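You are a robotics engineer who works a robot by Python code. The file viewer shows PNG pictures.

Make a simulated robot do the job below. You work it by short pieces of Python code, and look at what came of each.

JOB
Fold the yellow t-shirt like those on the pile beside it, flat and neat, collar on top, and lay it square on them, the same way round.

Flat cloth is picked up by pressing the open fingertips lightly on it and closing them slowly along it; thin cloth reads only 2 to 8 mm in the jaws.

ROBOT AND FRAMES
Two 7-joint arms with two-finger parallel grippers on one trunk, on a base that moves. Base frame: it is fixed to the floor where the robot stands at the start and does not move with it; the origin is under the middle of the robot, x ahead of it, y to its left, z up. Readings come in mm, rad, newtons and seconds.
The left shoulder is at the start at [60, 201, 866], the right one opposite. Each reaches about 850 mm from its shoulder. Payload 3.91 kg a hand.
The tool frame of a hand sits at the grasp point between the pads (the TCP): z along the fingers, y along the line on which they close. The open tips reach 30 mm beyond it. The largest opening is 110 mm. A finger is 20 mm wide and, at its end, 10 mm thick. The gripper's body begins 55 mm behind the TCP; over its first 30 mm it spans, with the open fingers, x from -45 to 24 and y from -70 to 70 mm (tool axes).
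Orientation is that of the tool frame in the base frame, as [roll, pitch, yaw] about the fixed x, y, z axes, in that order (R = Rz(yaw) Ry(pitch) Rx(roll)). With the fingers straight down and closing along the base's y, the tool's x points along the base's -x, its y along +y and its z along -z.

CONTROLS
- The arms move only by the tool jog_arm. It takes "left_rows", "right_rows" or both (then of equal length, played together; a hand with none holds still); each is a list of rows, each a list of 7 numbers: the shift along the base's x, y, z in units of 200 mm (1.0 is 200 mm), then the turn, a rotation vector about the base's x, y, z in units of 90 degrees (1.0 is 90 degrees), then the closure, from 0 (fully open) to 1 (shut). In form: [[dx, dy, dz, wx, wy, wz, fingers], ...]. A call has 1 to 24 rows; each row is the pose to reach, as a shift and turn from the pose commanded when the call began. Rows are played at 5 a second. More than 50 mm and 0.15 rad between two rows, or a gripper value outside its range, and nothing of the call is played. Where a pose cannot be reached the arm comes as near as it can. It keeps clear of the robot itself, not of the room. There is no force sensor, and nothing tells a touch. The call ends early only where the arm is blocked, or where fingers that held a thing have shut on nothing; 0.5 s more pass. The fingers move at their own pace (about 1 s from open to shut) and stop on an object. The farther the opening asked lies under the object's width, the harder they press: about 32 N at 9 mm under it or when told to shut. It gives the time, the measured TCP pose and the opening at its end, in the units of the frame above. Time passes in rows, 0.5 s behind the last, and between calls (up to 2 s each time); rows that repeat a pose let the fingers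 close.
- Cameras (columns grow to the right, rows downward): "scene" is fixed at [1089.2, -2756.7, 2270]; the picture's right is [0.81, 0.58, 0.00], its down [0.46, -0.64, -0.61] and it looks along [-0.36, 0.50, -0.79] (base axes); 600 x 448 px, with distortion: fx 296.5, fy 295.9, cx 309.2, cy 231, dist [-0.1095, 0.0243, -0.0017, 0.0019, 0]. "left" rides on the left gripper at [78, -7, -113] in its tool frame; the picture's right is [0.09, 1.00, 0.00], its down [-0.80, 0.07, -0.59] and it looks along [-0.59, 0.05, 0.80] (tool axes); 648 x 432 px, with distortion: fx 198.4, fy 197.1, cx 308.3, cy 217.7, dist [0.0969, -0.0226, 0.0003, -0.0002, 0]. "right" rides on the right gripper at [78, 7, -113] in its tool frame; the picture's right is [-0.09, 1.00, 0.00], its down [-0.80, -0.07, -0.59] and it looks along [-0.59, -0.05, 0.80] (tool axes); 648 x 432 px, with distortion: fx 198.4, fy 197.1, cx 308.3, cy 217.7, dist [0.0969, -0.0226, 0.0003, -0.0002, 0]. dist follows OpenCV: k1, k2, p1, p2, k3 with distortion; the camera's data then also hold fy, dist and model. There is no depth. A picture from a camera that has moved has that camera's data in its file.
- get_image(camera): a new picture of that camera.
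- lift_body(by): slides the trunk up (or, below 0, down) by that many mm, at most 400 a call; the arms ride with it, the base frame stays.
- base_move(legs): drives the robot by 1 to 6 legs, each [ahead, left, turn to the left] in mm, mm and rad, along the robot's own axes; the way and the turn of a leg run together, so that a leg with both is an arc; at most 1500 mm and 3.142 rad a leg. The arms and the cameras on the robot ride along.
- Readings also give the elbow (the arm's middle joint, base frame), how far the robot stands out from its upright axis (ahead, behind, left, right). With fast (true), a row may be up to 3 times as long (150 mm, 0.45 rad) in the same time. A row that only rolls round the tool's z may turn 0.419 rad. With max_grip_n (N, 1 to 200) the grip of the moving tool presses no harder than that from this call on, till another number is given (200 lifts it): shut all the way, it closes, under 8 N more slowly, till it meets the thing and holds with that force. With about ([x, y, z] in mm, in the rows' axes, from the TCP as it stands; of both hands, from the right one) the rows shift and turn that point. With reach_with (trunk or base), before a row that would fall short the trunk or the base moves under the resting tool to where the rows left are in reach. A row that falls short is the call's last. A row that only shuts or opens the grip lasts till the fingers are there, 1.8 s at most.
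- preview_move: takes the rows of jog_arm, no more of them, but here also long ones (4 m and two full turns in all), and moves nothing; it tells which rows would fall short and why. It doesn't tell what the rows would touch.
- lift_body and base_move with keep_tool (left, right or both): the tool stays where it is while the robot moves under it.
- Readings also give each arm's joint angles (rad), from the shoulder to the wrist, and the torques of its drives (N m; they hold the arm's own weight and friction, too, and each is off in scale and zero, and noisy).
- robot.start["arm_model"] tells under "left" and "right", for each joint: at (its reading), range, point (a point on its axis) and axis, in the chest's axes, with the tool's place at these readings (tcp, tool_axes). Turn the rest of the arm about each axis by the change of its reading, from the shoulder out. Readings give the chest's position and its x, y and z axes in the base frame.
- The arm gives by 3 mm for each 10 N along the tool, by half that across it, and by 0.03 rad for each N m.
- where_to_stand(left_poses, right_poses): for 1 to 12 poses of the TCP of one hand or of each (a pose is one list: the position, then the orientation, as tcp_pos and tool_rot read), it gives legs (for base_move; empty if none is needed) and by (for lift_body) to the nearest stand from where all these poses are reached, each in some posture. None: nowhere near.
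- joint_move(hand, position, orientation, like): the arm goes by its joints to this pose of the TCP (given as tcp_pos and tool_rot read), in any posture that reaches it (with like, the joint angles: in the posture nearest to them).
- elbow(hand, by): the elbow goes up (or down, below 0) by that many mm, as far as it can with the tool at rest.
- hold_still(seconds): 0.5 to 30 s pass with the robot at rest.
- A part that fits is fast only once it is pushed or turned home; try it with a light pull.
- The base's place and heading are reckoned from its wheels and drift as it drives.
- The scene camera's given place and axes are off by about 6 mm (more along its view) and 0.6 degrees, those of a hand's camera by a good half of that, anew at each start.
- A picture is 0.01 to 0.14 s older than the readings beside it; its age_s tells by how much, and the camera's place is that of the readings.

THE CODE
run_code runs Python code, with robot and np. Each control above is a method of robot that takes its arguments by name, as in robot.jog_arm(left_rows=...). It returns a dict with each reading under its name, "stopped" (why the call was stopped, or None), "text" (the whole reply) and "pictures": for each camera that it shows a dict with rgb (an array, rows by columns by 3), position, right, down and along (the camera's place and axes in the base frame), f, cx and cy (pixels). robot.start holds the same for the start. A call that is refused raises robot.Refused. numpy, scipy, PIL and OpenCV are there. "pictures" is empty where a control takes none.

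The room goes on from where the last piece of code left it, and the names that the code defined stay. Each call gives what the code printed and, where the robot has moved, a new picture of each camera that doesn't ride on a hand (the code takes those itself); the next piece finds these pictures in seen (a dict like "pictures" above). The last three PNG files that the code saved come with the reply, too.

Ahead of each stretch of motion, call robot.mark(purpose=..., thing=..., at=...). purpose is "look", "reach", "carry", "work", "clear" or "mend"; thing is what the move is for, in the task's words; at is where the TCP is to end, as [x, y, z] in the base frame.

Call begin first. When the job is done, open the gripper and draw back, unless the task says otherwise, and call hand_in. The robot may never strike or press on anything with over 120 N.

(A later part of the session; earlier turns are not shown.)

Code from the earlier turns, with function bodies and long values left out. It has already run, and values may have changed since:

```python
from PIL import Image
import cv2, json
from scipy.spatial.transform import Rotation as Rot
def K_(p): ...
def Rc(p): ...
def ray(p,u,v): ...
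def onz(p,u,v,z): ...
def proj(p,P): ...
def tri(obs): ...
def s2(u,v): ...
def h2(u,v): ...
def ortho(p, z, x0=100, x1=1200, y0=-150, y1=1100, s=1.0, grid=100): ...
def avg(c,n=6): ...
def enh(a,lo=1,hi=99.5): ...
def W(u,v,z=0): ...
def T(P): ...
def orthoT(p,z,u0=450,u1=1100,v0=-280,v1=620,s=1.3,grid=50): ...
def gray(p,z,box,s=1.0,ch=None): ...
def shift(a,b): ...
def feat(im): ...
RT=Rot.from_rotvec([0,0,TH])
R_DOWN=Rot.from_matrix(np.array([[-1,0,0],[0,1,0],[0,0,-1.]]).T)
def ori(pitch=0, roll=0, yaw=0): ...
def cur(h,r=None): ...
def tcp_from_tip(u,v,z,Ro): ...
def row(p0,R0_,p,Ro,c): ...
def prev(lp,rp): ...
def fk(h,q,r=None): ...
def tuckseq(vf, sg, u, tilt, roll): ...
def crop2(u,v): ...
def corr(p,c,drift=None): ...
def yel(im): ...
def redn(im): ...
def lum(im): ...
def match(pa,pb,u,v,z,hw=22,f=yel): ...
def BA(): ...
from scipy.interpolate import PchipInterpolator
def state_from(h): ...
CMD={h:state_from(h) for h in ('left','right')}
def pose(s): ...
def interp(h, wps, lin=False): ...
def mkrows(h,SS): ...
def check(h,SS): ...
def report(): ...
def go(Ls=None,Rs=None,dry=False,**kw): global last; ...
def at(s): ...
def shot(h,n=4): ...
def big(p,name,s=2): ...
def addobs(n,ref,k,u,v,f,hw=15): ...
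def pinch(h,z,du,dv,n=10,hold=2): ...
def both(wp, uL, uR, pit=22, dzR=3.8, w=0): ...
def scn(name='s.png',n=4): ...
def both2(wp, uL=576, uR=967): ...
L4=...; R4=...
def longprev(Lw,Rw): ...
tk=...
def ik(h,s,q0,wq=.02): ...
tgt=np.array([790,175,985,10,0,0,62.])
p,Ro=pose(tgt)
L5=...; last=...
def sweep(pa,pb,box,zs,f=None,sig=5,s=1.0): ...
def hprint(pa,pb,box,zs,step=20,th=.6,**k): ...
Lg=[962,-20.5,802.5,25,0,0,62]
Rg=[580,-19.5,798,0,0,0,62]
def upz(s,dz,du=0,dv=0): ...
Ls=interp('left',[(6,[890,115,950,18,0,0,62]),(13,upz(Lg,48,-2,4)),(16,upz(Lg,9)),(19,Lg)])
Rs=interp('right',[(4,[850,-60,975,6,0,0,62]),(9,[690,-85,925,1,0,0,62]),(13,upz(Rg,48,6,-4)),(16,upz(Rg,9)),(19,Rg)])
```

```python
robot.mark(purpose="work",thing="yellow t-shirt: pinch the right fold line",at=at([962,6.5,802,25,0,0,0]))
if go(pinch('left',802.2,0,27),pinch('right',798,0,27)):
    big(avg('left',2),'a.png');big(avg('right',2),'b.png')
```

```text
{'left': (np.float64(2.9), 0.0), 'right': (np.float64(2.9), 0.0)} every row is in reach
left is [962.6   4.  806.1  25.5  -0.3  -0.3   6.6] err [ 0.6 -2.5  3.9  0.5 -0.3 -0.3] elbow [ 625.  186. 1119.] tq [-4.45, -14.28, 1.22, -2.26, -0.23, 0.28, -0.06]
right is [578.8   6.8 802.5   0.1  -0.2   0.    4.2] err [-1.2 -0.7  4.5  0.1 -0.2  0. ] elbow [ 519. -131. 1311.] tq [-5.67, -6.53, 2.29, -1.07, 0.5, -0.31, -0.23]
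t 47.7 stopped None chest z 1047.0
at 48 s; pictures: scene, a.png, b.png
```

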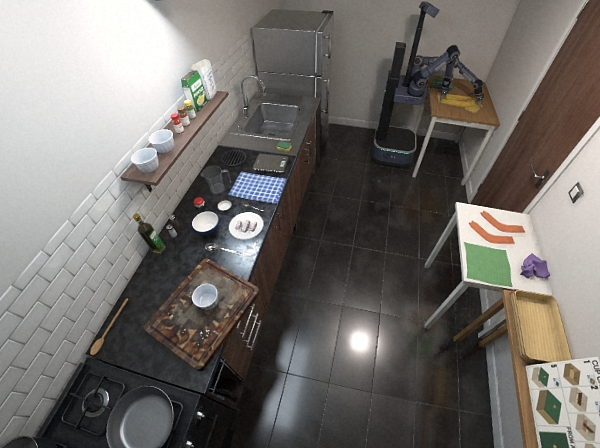

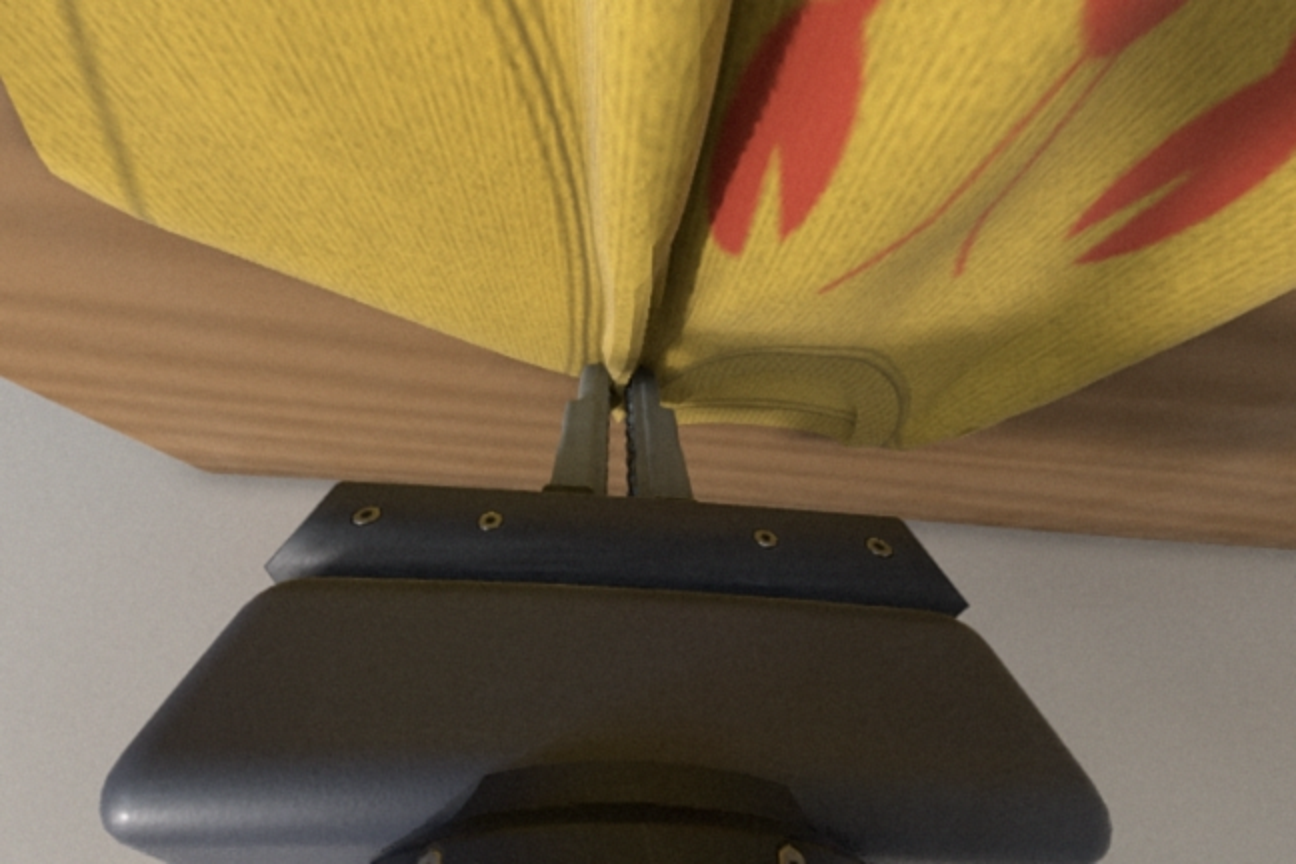

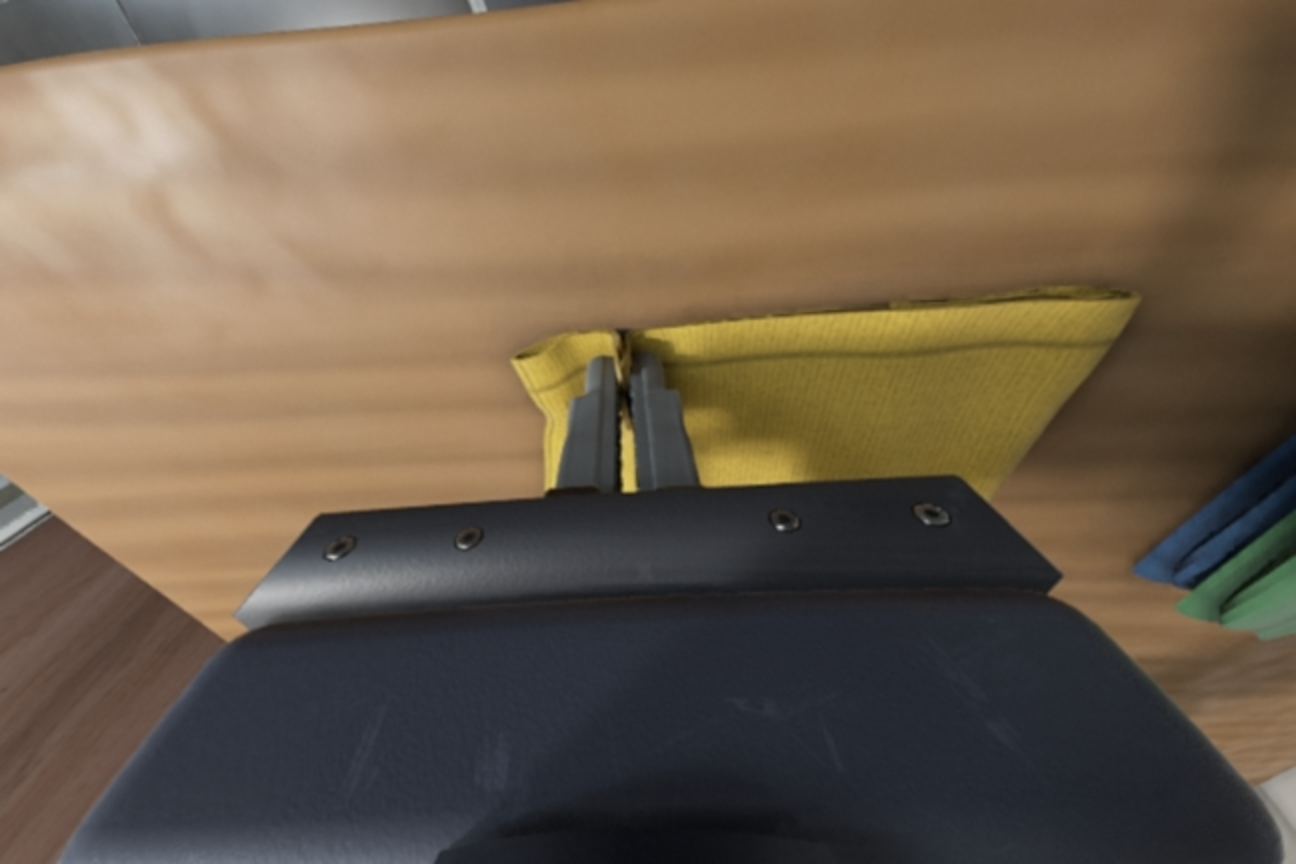

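```python
def both3(wp,uN=579,uF=963.5):
    # wp: (row, v, z, roll, pitch of the far hand, opening); left is far
    return (interp('left',[(k,[uF+(pi-25)*.15,v+1,z+10*np.sin(np.deg2rad(pi)),pi,ro,0,w]) for k,v,z,ro,pi,w in wp]),
            interp('right',[(k,[uN,v,z,0,ro,0,w]) for k,v,z,ro,pi,w in wp]))
up=[(3,19,831,0,25,0),(8,72,895,0,25,0),(14,150,949,0,25,0)]
robot.mark(purpose="work",thing="yellow t-shirt: fold the right side under",at=at([963,151,953,25,0,0,0]))
if go(*both3(up)):
    Rh=shot('right',6); Image.fromarray(enh(Rh['rgb'][90:260,230:400])).resize((1020,1020),Image.BICUBIC).save('b.png');big(avg('left',2),'a.png');scn();
```

```text
{'left': (np.float64(20.7), 0.0), 'right': (np.float64(20.7), 0.0)} every row is in reach
left is [963.8 151.1 952.9  25.1  -0.1  -0.2   6.6] err [ 0.3  0.1 -0.3  0.1 -0.1 -0.2] elbow [ 594.  300. 1229.] tq [-6.67, -15.68, 3.93, -3.72, -0.25, -0.51, -0.03]
right is [577.8 149.1 950.3   0.1  -0.1   0.    4.2] err [-1.2 -0.9  1.3  0.1 -0.1  0. ] elbow [ 476. -104. 1339.] tq [-5.02, -9.72, 3.17, -3.66, 0.53, 0.21, -0.25]
t 51.7 stopped None chest z 1045.8
at 52 s; pictures: scene, b.png, a.png, s.png
```

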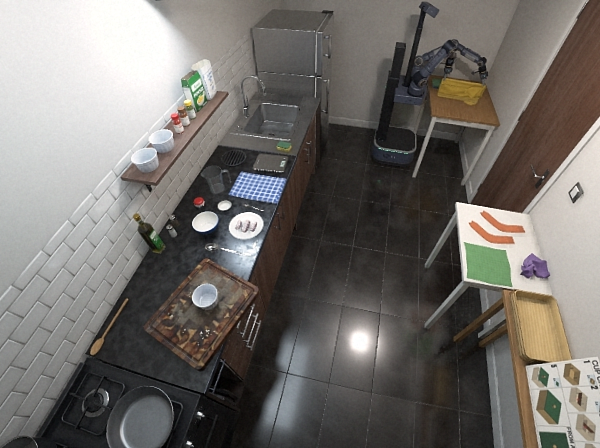

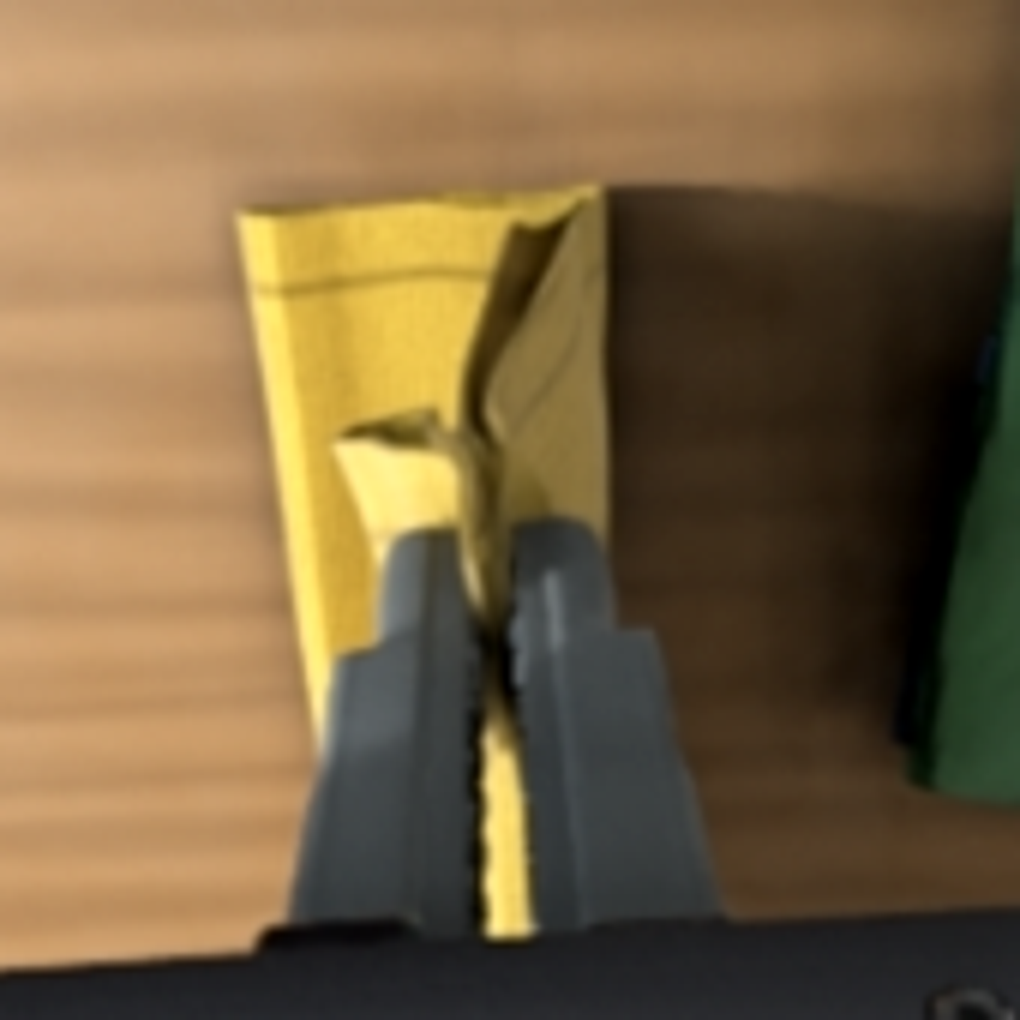

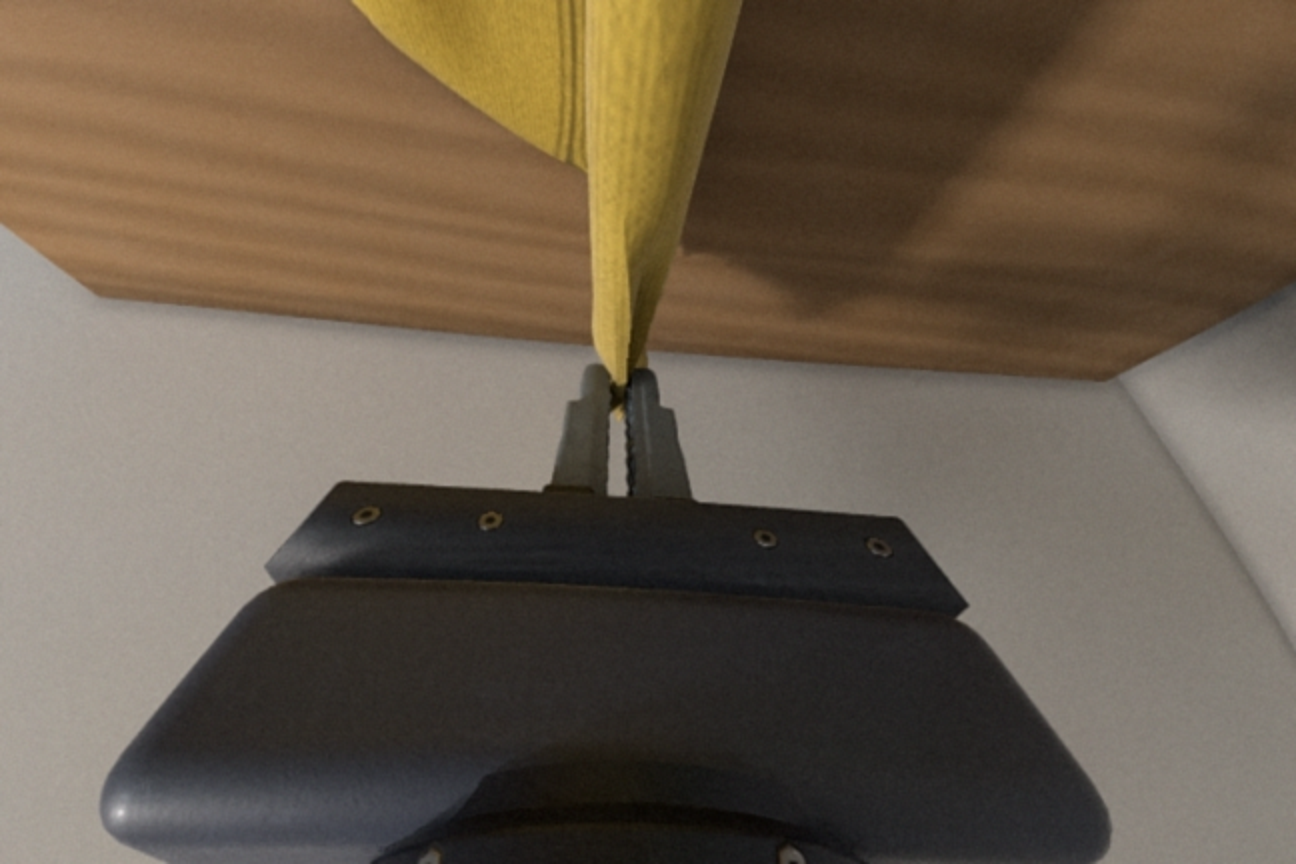

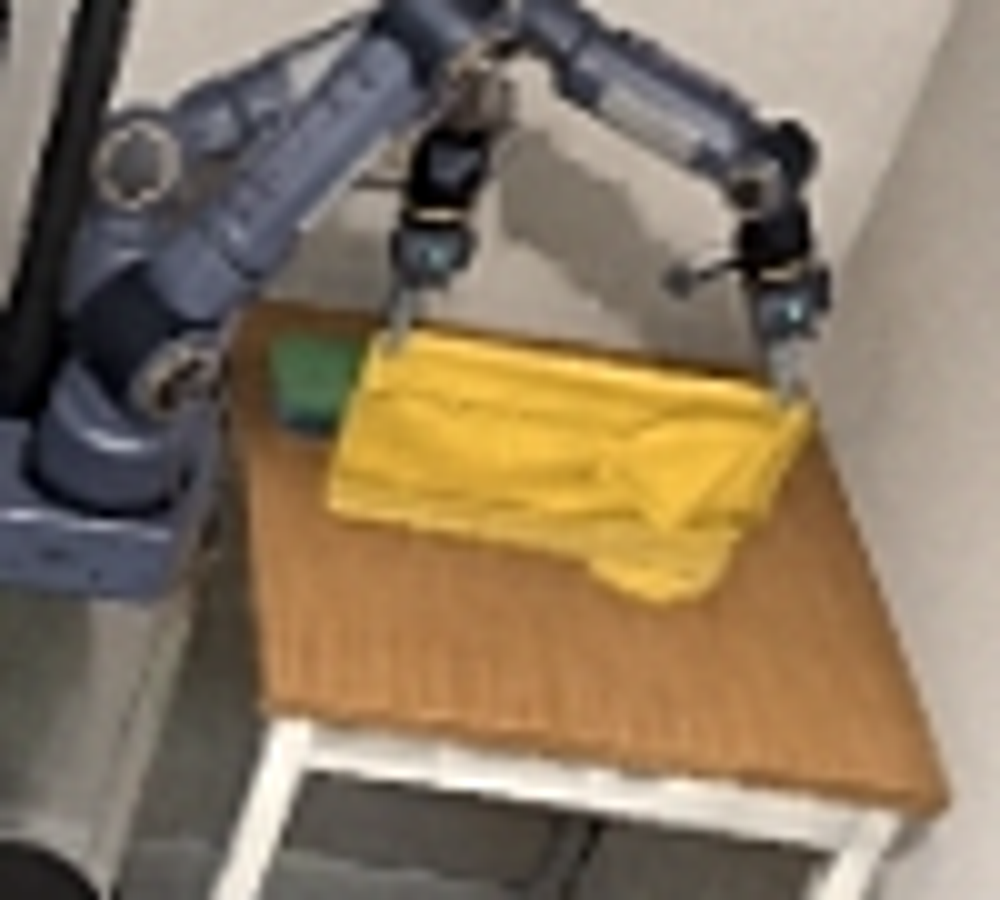

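```python
def both4(wp,uN=579,uF=963.5,k=1.22):
    return (interp('left',[(n,[uF+(pi-25)*.15,v+1,z+1+10*np.sin(np.deg2rad(pi)),pi,ro,0,w]) for n,v,z,ro,pi,w in wp]),
            interp('right',[(n,[uN,v,z,0,ro*k,0,w]) for n,v,z,ro,pi,w in wp]))
dn=[(2,141,942,2,25,0),(6,100,904,13,28,0),(10,58,866,23,32,0),(14,19,830,28,36,0),(17,0,812,28,37,0)]
go(*both4(dn+[(20,-4,815,28,37,22),(23,-33,828,22,37,24)]),dry=True)
robot.mark(purpose="work",thing="yellow t-shirt: fold the right side under",at=at([965,1,818,37,28,0,0]))
if go(*both4(dn)):
    big(avg('left',2),'a.png');big(avg('right',2),'b.png');scn();
```

```text
{'left': (np.float64(17.3), 0.058), 'right': (np.float64(17.7), 0.068)} every row is in reach
{'left': (np.float64(17.3), 0.058), 'right': (np.float64(17.7), 0.068)} every row is in reach
left is [965.4   0.7 818.8  37.   27.8  -0.1   6.4] err [ 0.1 -0.3 -0.2 -0.  -0.2 -0.1] elbow [ 594.  105. 1081.] tq [-6.43, -18.25, 0.24, -4.15, -0.61, -0.09, -0.1]
right is [577.3  -1.  813.7   0.1  34.4  -0.2   4. ] err [-1.7 -1.   1.7  0.1  0.3 -0.2] elbow [ 492. -320. 1245.] tq [-6.22, -9.27, 3.65, 1.01, 0.58, 0.03, -0.1]
t 56.9 stopped None chest z 1046.4
at 57 s; pictures: scene, a.png, b.png, s.png
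```

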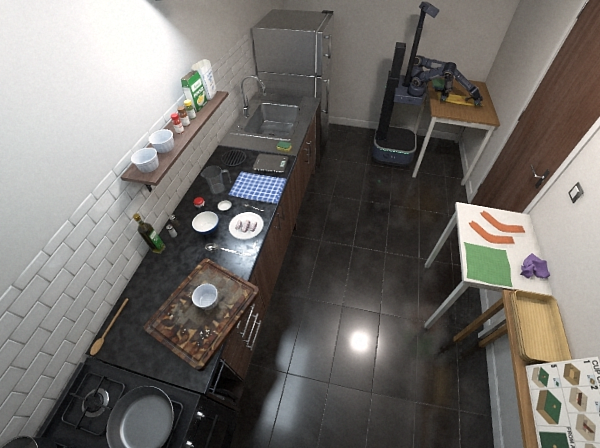

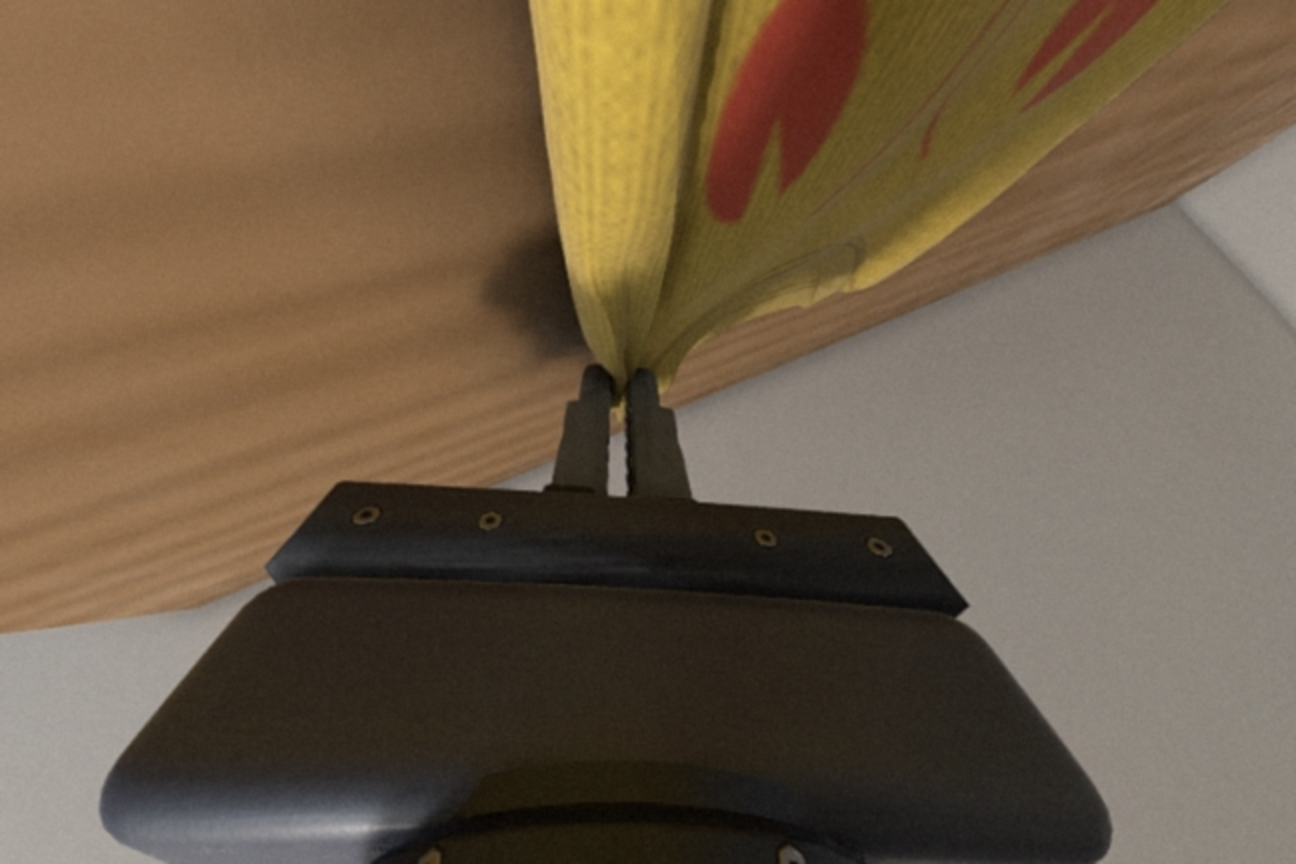

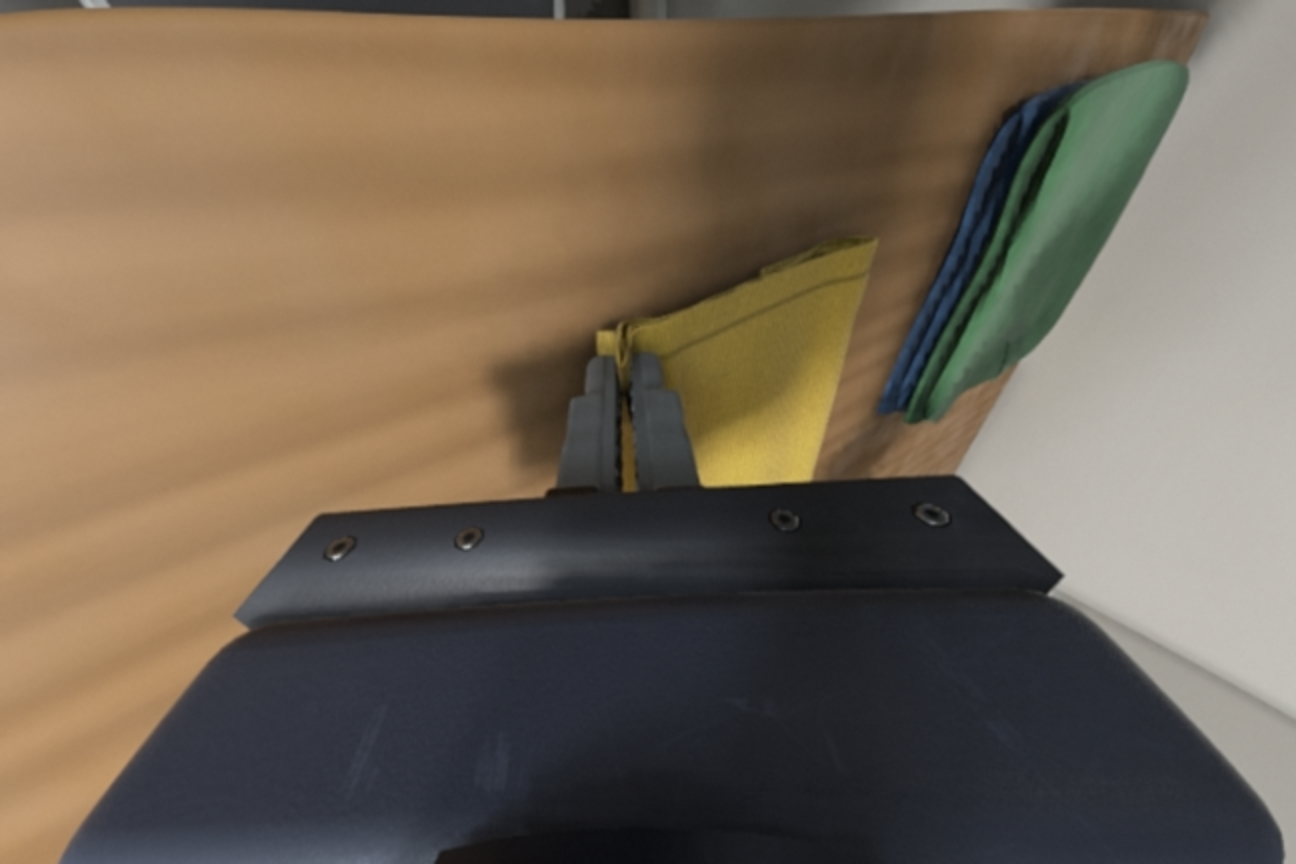

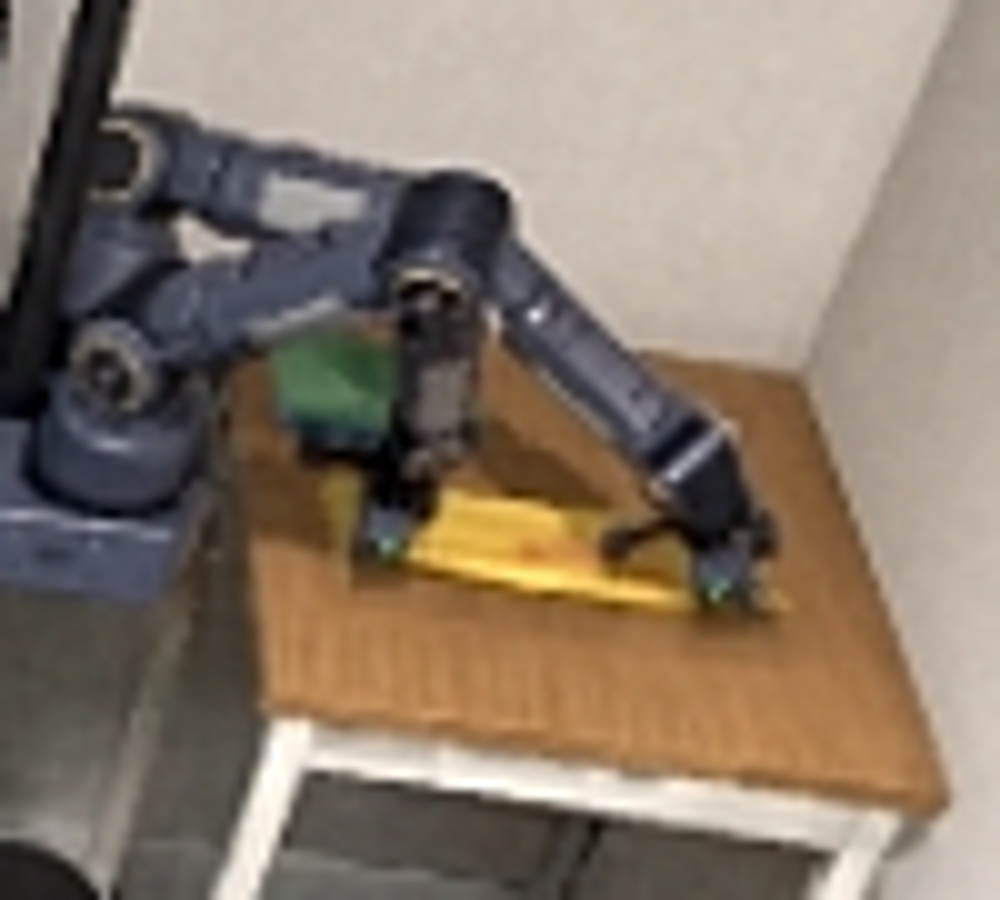

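```python
Rh=shot('right',10); Image.fromarray(enh(Rh['rgb'][135:215,275:375])).resize((1200,960),Image.BICUBIC).save('a.png')
Image.fromarray(orthoT(Rh,803,530,650,-50,190,s=5,grid=10)).save('b.png')
```

```text
at 57 s; pictures: a.png, b.png
```

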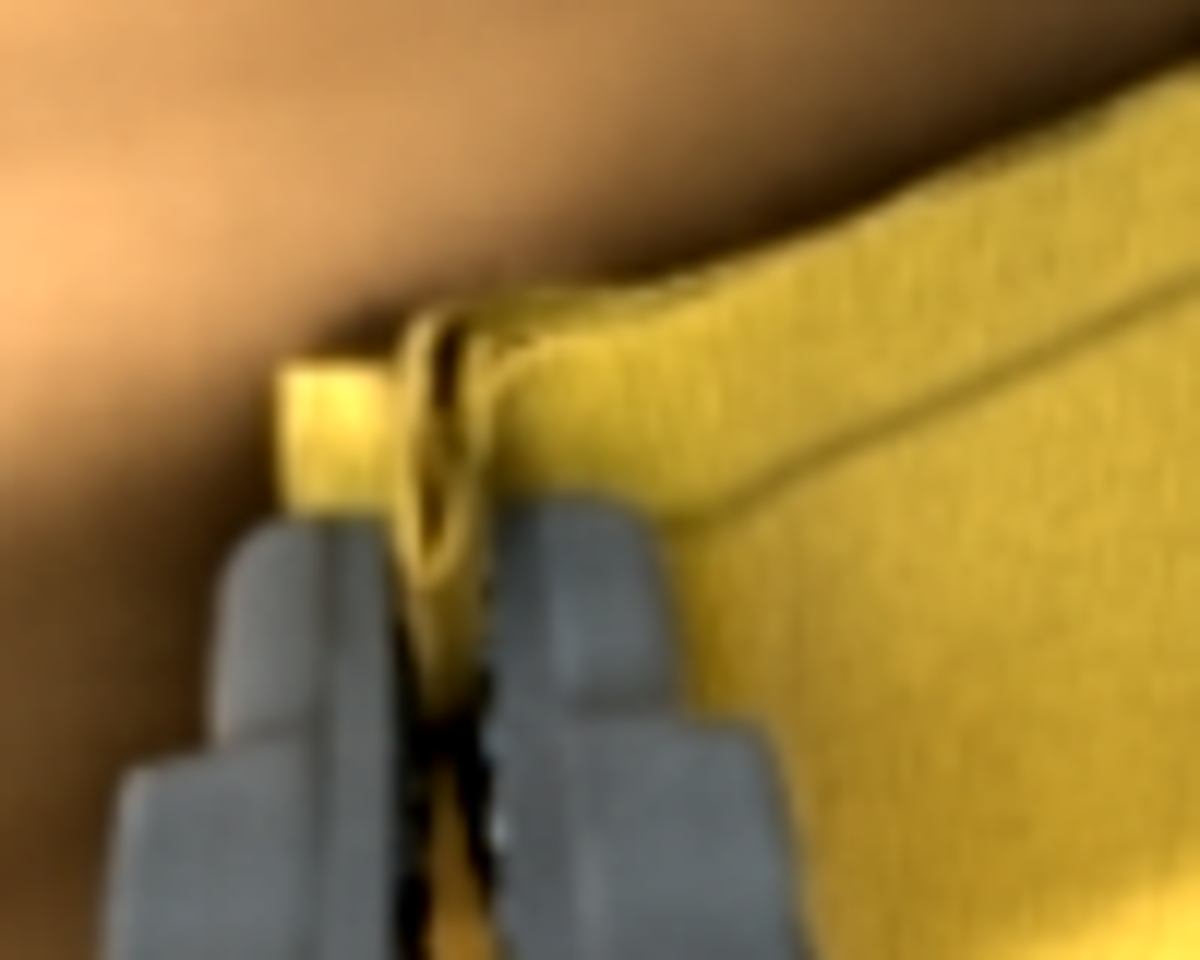

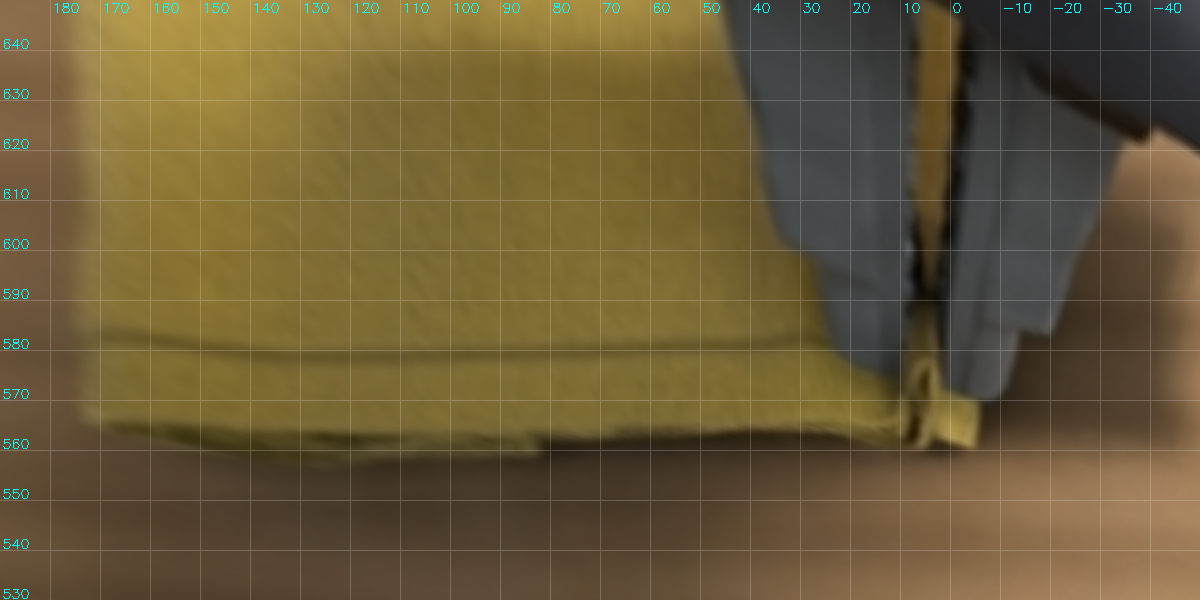

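```python
def ori(pitch=0,roll=0,yaw=0,lean=0):
    return RT*Rot.from_euler('y',-lean,degrees=True)*Rot.from_euler('x',roll,degrees=True)*Rot.from_euler('z',yaw,degrees=True)*Rot.from_euler('y',-pitch,degrees=True)*R_DOWN
def pad(s): s=list(s); return np.array(s+[0]*(8-len(s)),float)
def pose(s): s=pad(s); Ro=ori(s[3],s[4],s[5],s[7]); return tcp_from_tip(*s[:3],Ro),Ro
for h in CMD: CMD[h]=pad(CMD[h])
def interp(h,wps):
    t=[0]+[w[0] for w in wps]; Y=np.array([CMD[h]]+[pad(w[1]) for w in wps],float); k=np.arange(1,t[-1]+1)
    return PchipInterpolator([-1]+t+[t[-1]+1],np.vstack([Y[0],Y,Y[-1]]))(k)
def report():
    for h in ('left','right'):
        p,Ro=cur(h); tip=T(p+Ro.apply([0,0,30])); e=np.rad2deg((Ro*pose(CMD[h])[1].inv()).magnitude())
        print(h,'tip',tip.round(1),'err',(tip-CMD[h][:3]).round(1),round(e,1),'deg; open',last[h+'_opening'],'elbow',T(last[h+'_elbow']).round(),'q',np.round(last[h+'_joint angles'],2))
    print('t',last['t'],'stopped',last['stopped'],'chest z',last['chest position'][2], 'SHORT' if 'out of reach' in last['text'] else '')
Ls=interp('left',[(2,[965.3,0,820.5,37,28,0,22]),(4,[965.3,-4,822,37,28,0,24]),(7,[965,-31,835,36,23,0,26]),(10,[950,-15,885,29,14,-8,40]),(16,[865,95,935,17,3,-48,60]),(23,[777,165,925,8,0,-90,70])])
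Rs=interp('right',[(2,[579,-1,814.5,0,34,0,21]),(4,[579,-5,816.5,0,34,0,23]),(7,[579,-32,829,0,27,0,26]),(10,[590,-45,875,0,17,8,40]),(16,[680,-50,920,4,4,48,60]),(23,[777,-30,925,8,0,90,70])])
go(Ls,Rs,dry=True)
def op3(lean,base=(0,0)):
    out={}
    for h,sg in (('left',1),('right',-1)):
        y=-90*sg; seq=[(777,69,803,0),(808,69,803,0),(848,69,900,5),(915,69,1030,15),(850,200,1065,10),(750,342,1055,5),(640,342,955,lean*.7),(536,342,862,lean),(505,342,880,lean)]
        out[h]=[[u+base[0],v+sg*69+base[1],z,8,0,y,0,le] for u,v,z,le in seq]
    return out
for lean in (10,20,28):
    o=op3(lean); print(lean); longprev([Ls[i] for i in (6,9,15,22)]+o['left'],[Rs[i] for i in (6,9,15,22)]+o['right'])
```

```text
{'left': (np.float64(29.6), 0.14), 'right': (np.float64(19.7), 0.139)} every row is in reach
10
every row is in reach
20
every row is in reach
28
every row is in reach
at 57 s; pictures: scene
```

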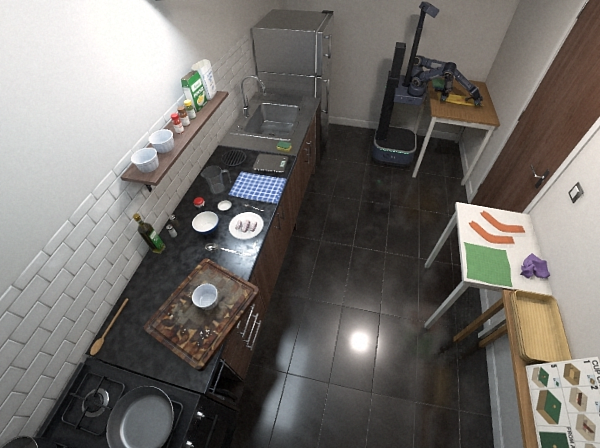

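```python
robot.mark(purpose="clear",thing="yellow t-shirt",at=at(Ls[9]))
ok=go(Ls[:9],Rs[:9])
if ok:
    robot.mark(purpose="reach",thing="yellow t-shirt, middle of both folded edges",at=at(Ls[-1]))
    ok=go(Ls[9:],Rs[9:])
if ok:
    L6,R6=shot('left'),shot('right')
    box=(520,1050,-80,220)
    Image.fromarray(np.hstack([orthoT(p,808,*box,s=2,grid=20) for p in (L6,R6)])).save('a.png'); big(R6,'b.png'); scn();
```

```text
{'left': (np.float64(23.2), 0.091), 'right': (np.float64(19.7), 0.082)} every row is in reach
left tip [956.9 -22.8 868.1] err [-0.  -0.2 -0.3] 0.2 deg; open 35.2 elbow [ 598.  126. 1124.] q [-0.55  1.52  0.13  0.47 -1.01  1.14  0.72]
right tip [583.  -42.8 861.5] err [-1.7 -0.6  1.6] 0.5 deg; open 35.2 elbow [ 437. -282. 1311.] q [ 0.46  0.44  0.56  2.27 -0.46  0.52  0.38]
t 59.2 stopped None chest z 1045.8 
{'left': (np.float64(29.6), 0.14), 'right': (np.float64(19.2), 0.139)} every row is in reach
left tip [777.3 165.3 924.9] err [ 0.3  0.3 -0.1] 0.2 deg; open 70.4 elbow [ 558.  406. 1243.] q [ 0.19  0.84  0.72  1.46 -0.78  1.2  -0.84]
right tip [775.3 -30.3 926.3] err [-1.7 -0.3  1.3] 0.1 deg; open 70.4 elbow [ 544. -261. 1241.] q [ 0.28  0.82  0.77  1.48 -0.79  1.22 -0.89]
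t 63.4 stopped None chest z 1046.2
at 63 s; pictures: scene, a.png, b.png, s.png
```

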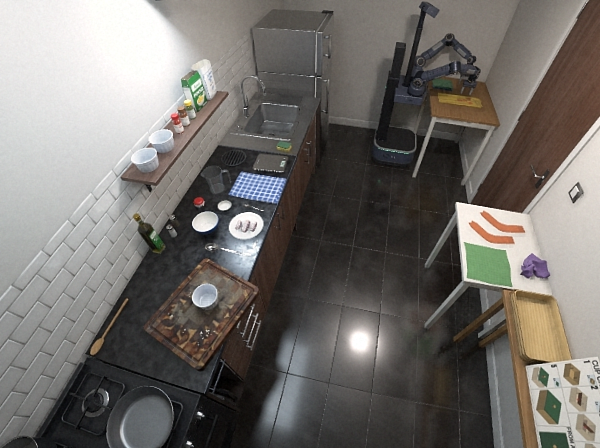

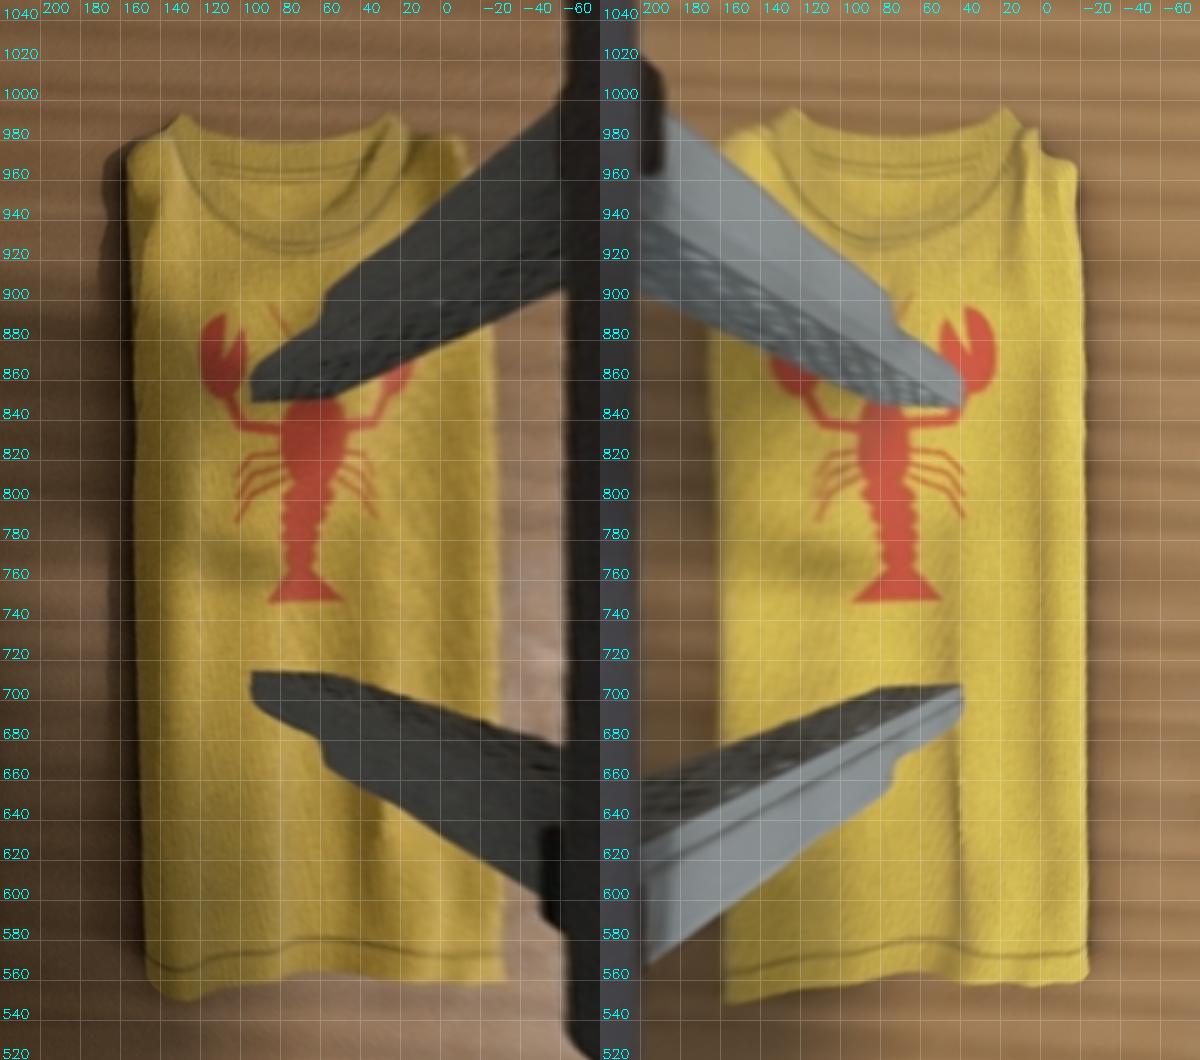

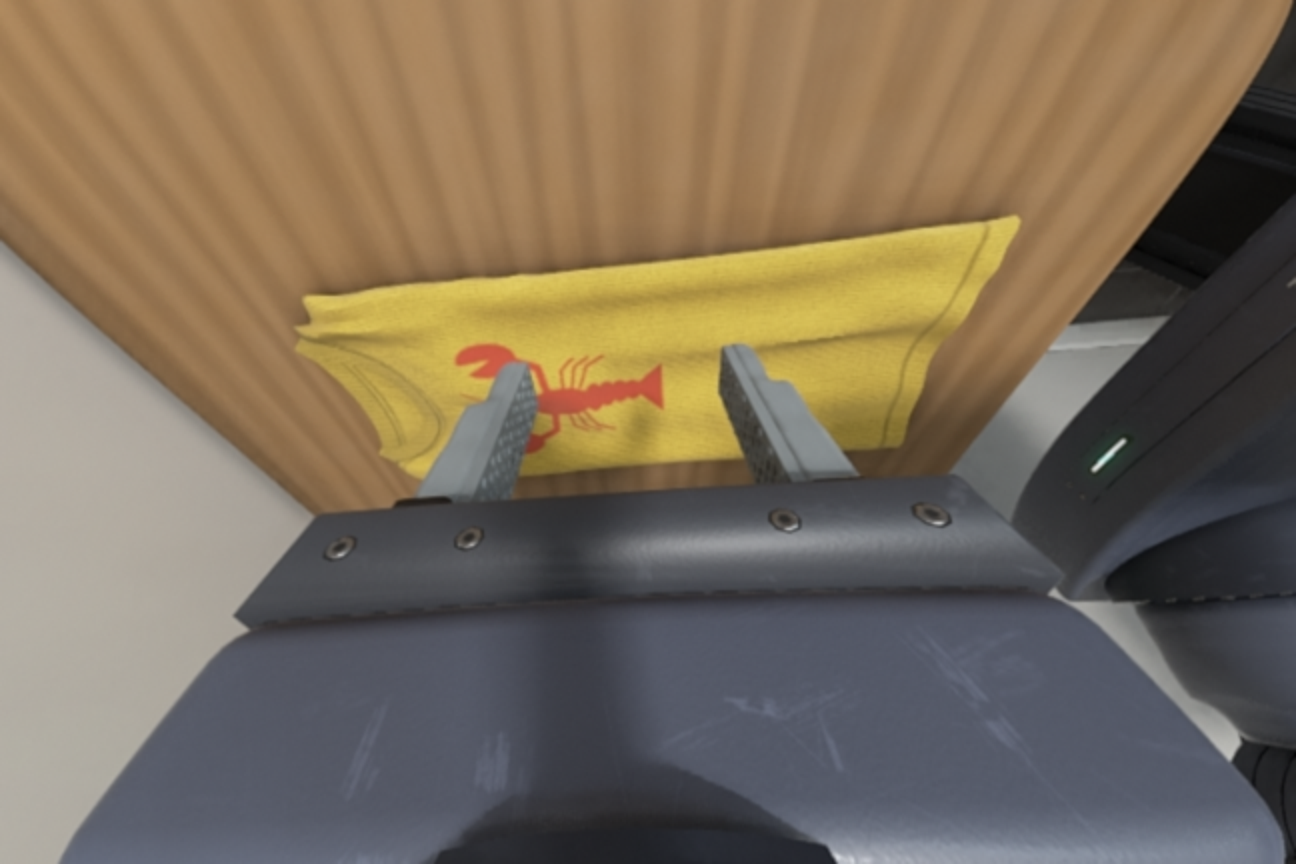

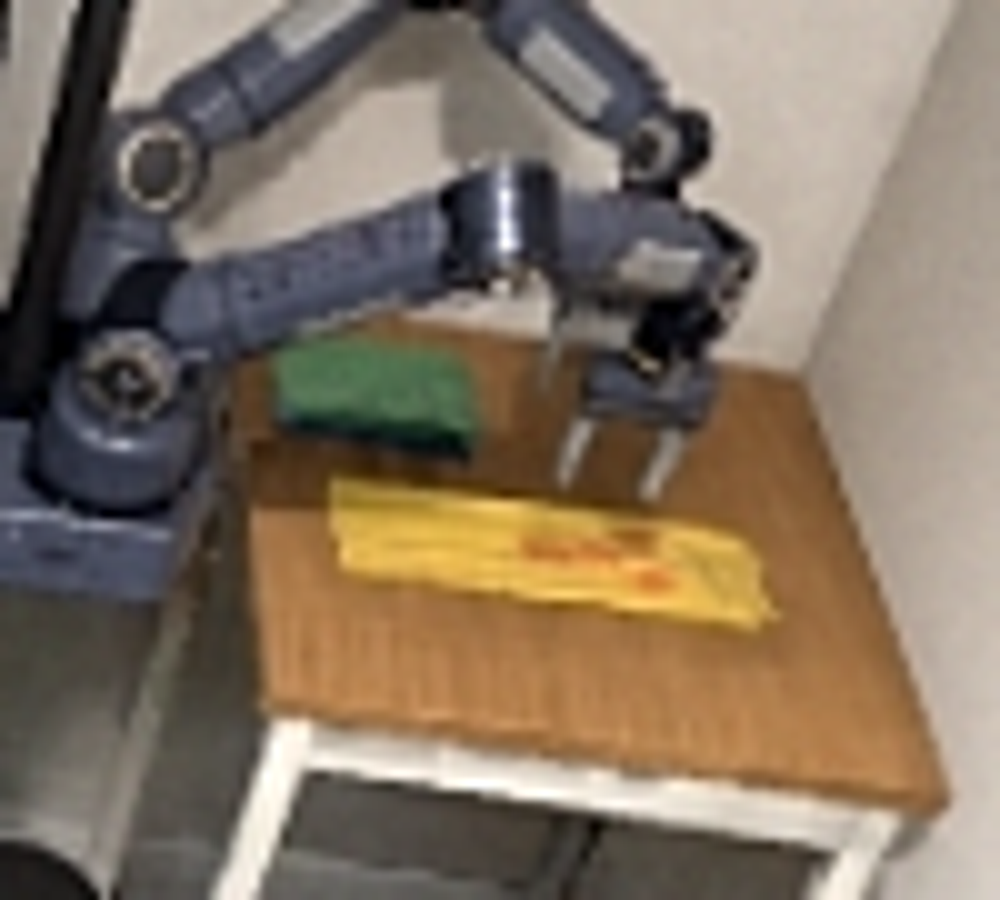

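```python
L6,R6=shot('left',8),shot('right',8)
hprint(L6,R6,(540,1010,-50,180),np.arange(792,842,1.),step=14,th=.55,sig=6)
box=(520,1050,-80,220)
Image.fromarray(np.hstack([orthoT(p,801,*box,s=2,grid=20) for p in (L6,R6)])).save('a.png')
Image.fromarray(enh(L6['rgb'][80:260,120:520])).resize((1400,630),Image.BICUBIC).save('b.png')
Image.fromarray(enh(R6['rgb'][80:260,130:530])).resize((1400,630),Image.BICUBIC).save('c.png')
```

```text
173  159  145  131  117  103   89   75   61   47   33   19    5   -9  -23  -37
1003    .  797    .  829  802  794  792  800  800    .    .  821  820  820  796  795
 989    .    .    .    .  801  796  792    .  810  809    .    .  798    .    .    .
 975    .    .  815  810    .  797  792    .  815  809  794  808  816    .    .    .
 961    .    .    .  809  809    .    .    .    .  794  795    .    .    .    .    .
 947    .    .    .    .  808  808  806    .    .  794  810    .    .    .    .    .
 933    .    .    .    .  808  808  807    .    .    .    .    .    .    .    .  835
 919  834    .    .    .    .    .    .    .    .    .  817    .    .    .    .    .
 905  835    .    .    .    .    .    .    .    .    .    .    .    .    .    .  833
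 891  835  835    .    .    .    .    .    .    .    .    .    .    .    .    .  833
 877  836  816    .    .    .    .    .    .    .    .    .    .    .    .  832  832
 863  836  816  816  817  816    .    .    .    .    .  799    .    .    .  832  832
 849  836  816  816  816  814  814    .    .    .    .  797  814    .  812  832  832
 835  836  816  815    .  814  813  815    .    .  817  815    .  811  812  832  832
 821  836  815  814    .    .  815  815  816  818  813  812    .    .  813  832  832
 807  836  814  813    .  814  815  816  816  815  812  812    .  811  813  832  832
 793  836  814  813  827    .  814    .  836    .  812  812    .    .  813  831  832
 779  835  813  813  827    .  814  810  809  808  809  811  809  810  813  831  832
 765  835  813  813  822    .  813  810  809  807  808  811    .    .  813  832  832
 751  836  813  812  822  812  813  812  811  807  808    .    .  812  813  832  832
 737  835  813  812  823    .    .  813  809  807    .  813    .  811  813  832  832
 723  836  813  813  825    .    .    .    .    .  824    .    .  810  813  832  832
 709  836  814  813  824    .    .    .    .    .    .    .    .    .    .  831  832
 695  836  814    .    .    .    .    .    .    .    .    .    .    .    .  831  832
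 681  836    .    .    .    .    .    .    .    .    .    .    .    .    .    .  832
 667    .    .    .    .    .    .    .    .    .    .    .    .    .    .    .  831
 653    .    .    .    .    .    .    .    .    .    .    .    .    .    .    .    .
 639  837    .    .    .    .    .    .  810    .    .  814    .    .  836  824  825
 625  836  835    .    .    .    .    .    .  807    .  812    .    .  837  824  825
 611  836  836    .    .    .    .    .    .    .  807  812    .  814    .  824  825
 597  836  836    .    .    .  815    .    .  812  812  813  818  815  814    .  831
 583    .    .  815  819  815  814  811  808  807  812  816  819  818  814  813  831
 569    .    .    .  818  816  815  812  809  802    .  823  819  818  819  813  813
 555  818  820    .  818  816  812  811  810  824  823  823  819  802  793  814  813
 541  817  836  836  838  815  815  808  809  810  818  812  810  810  794  813  813
at 63 s; pictures: a.png, b.png, c.png
```

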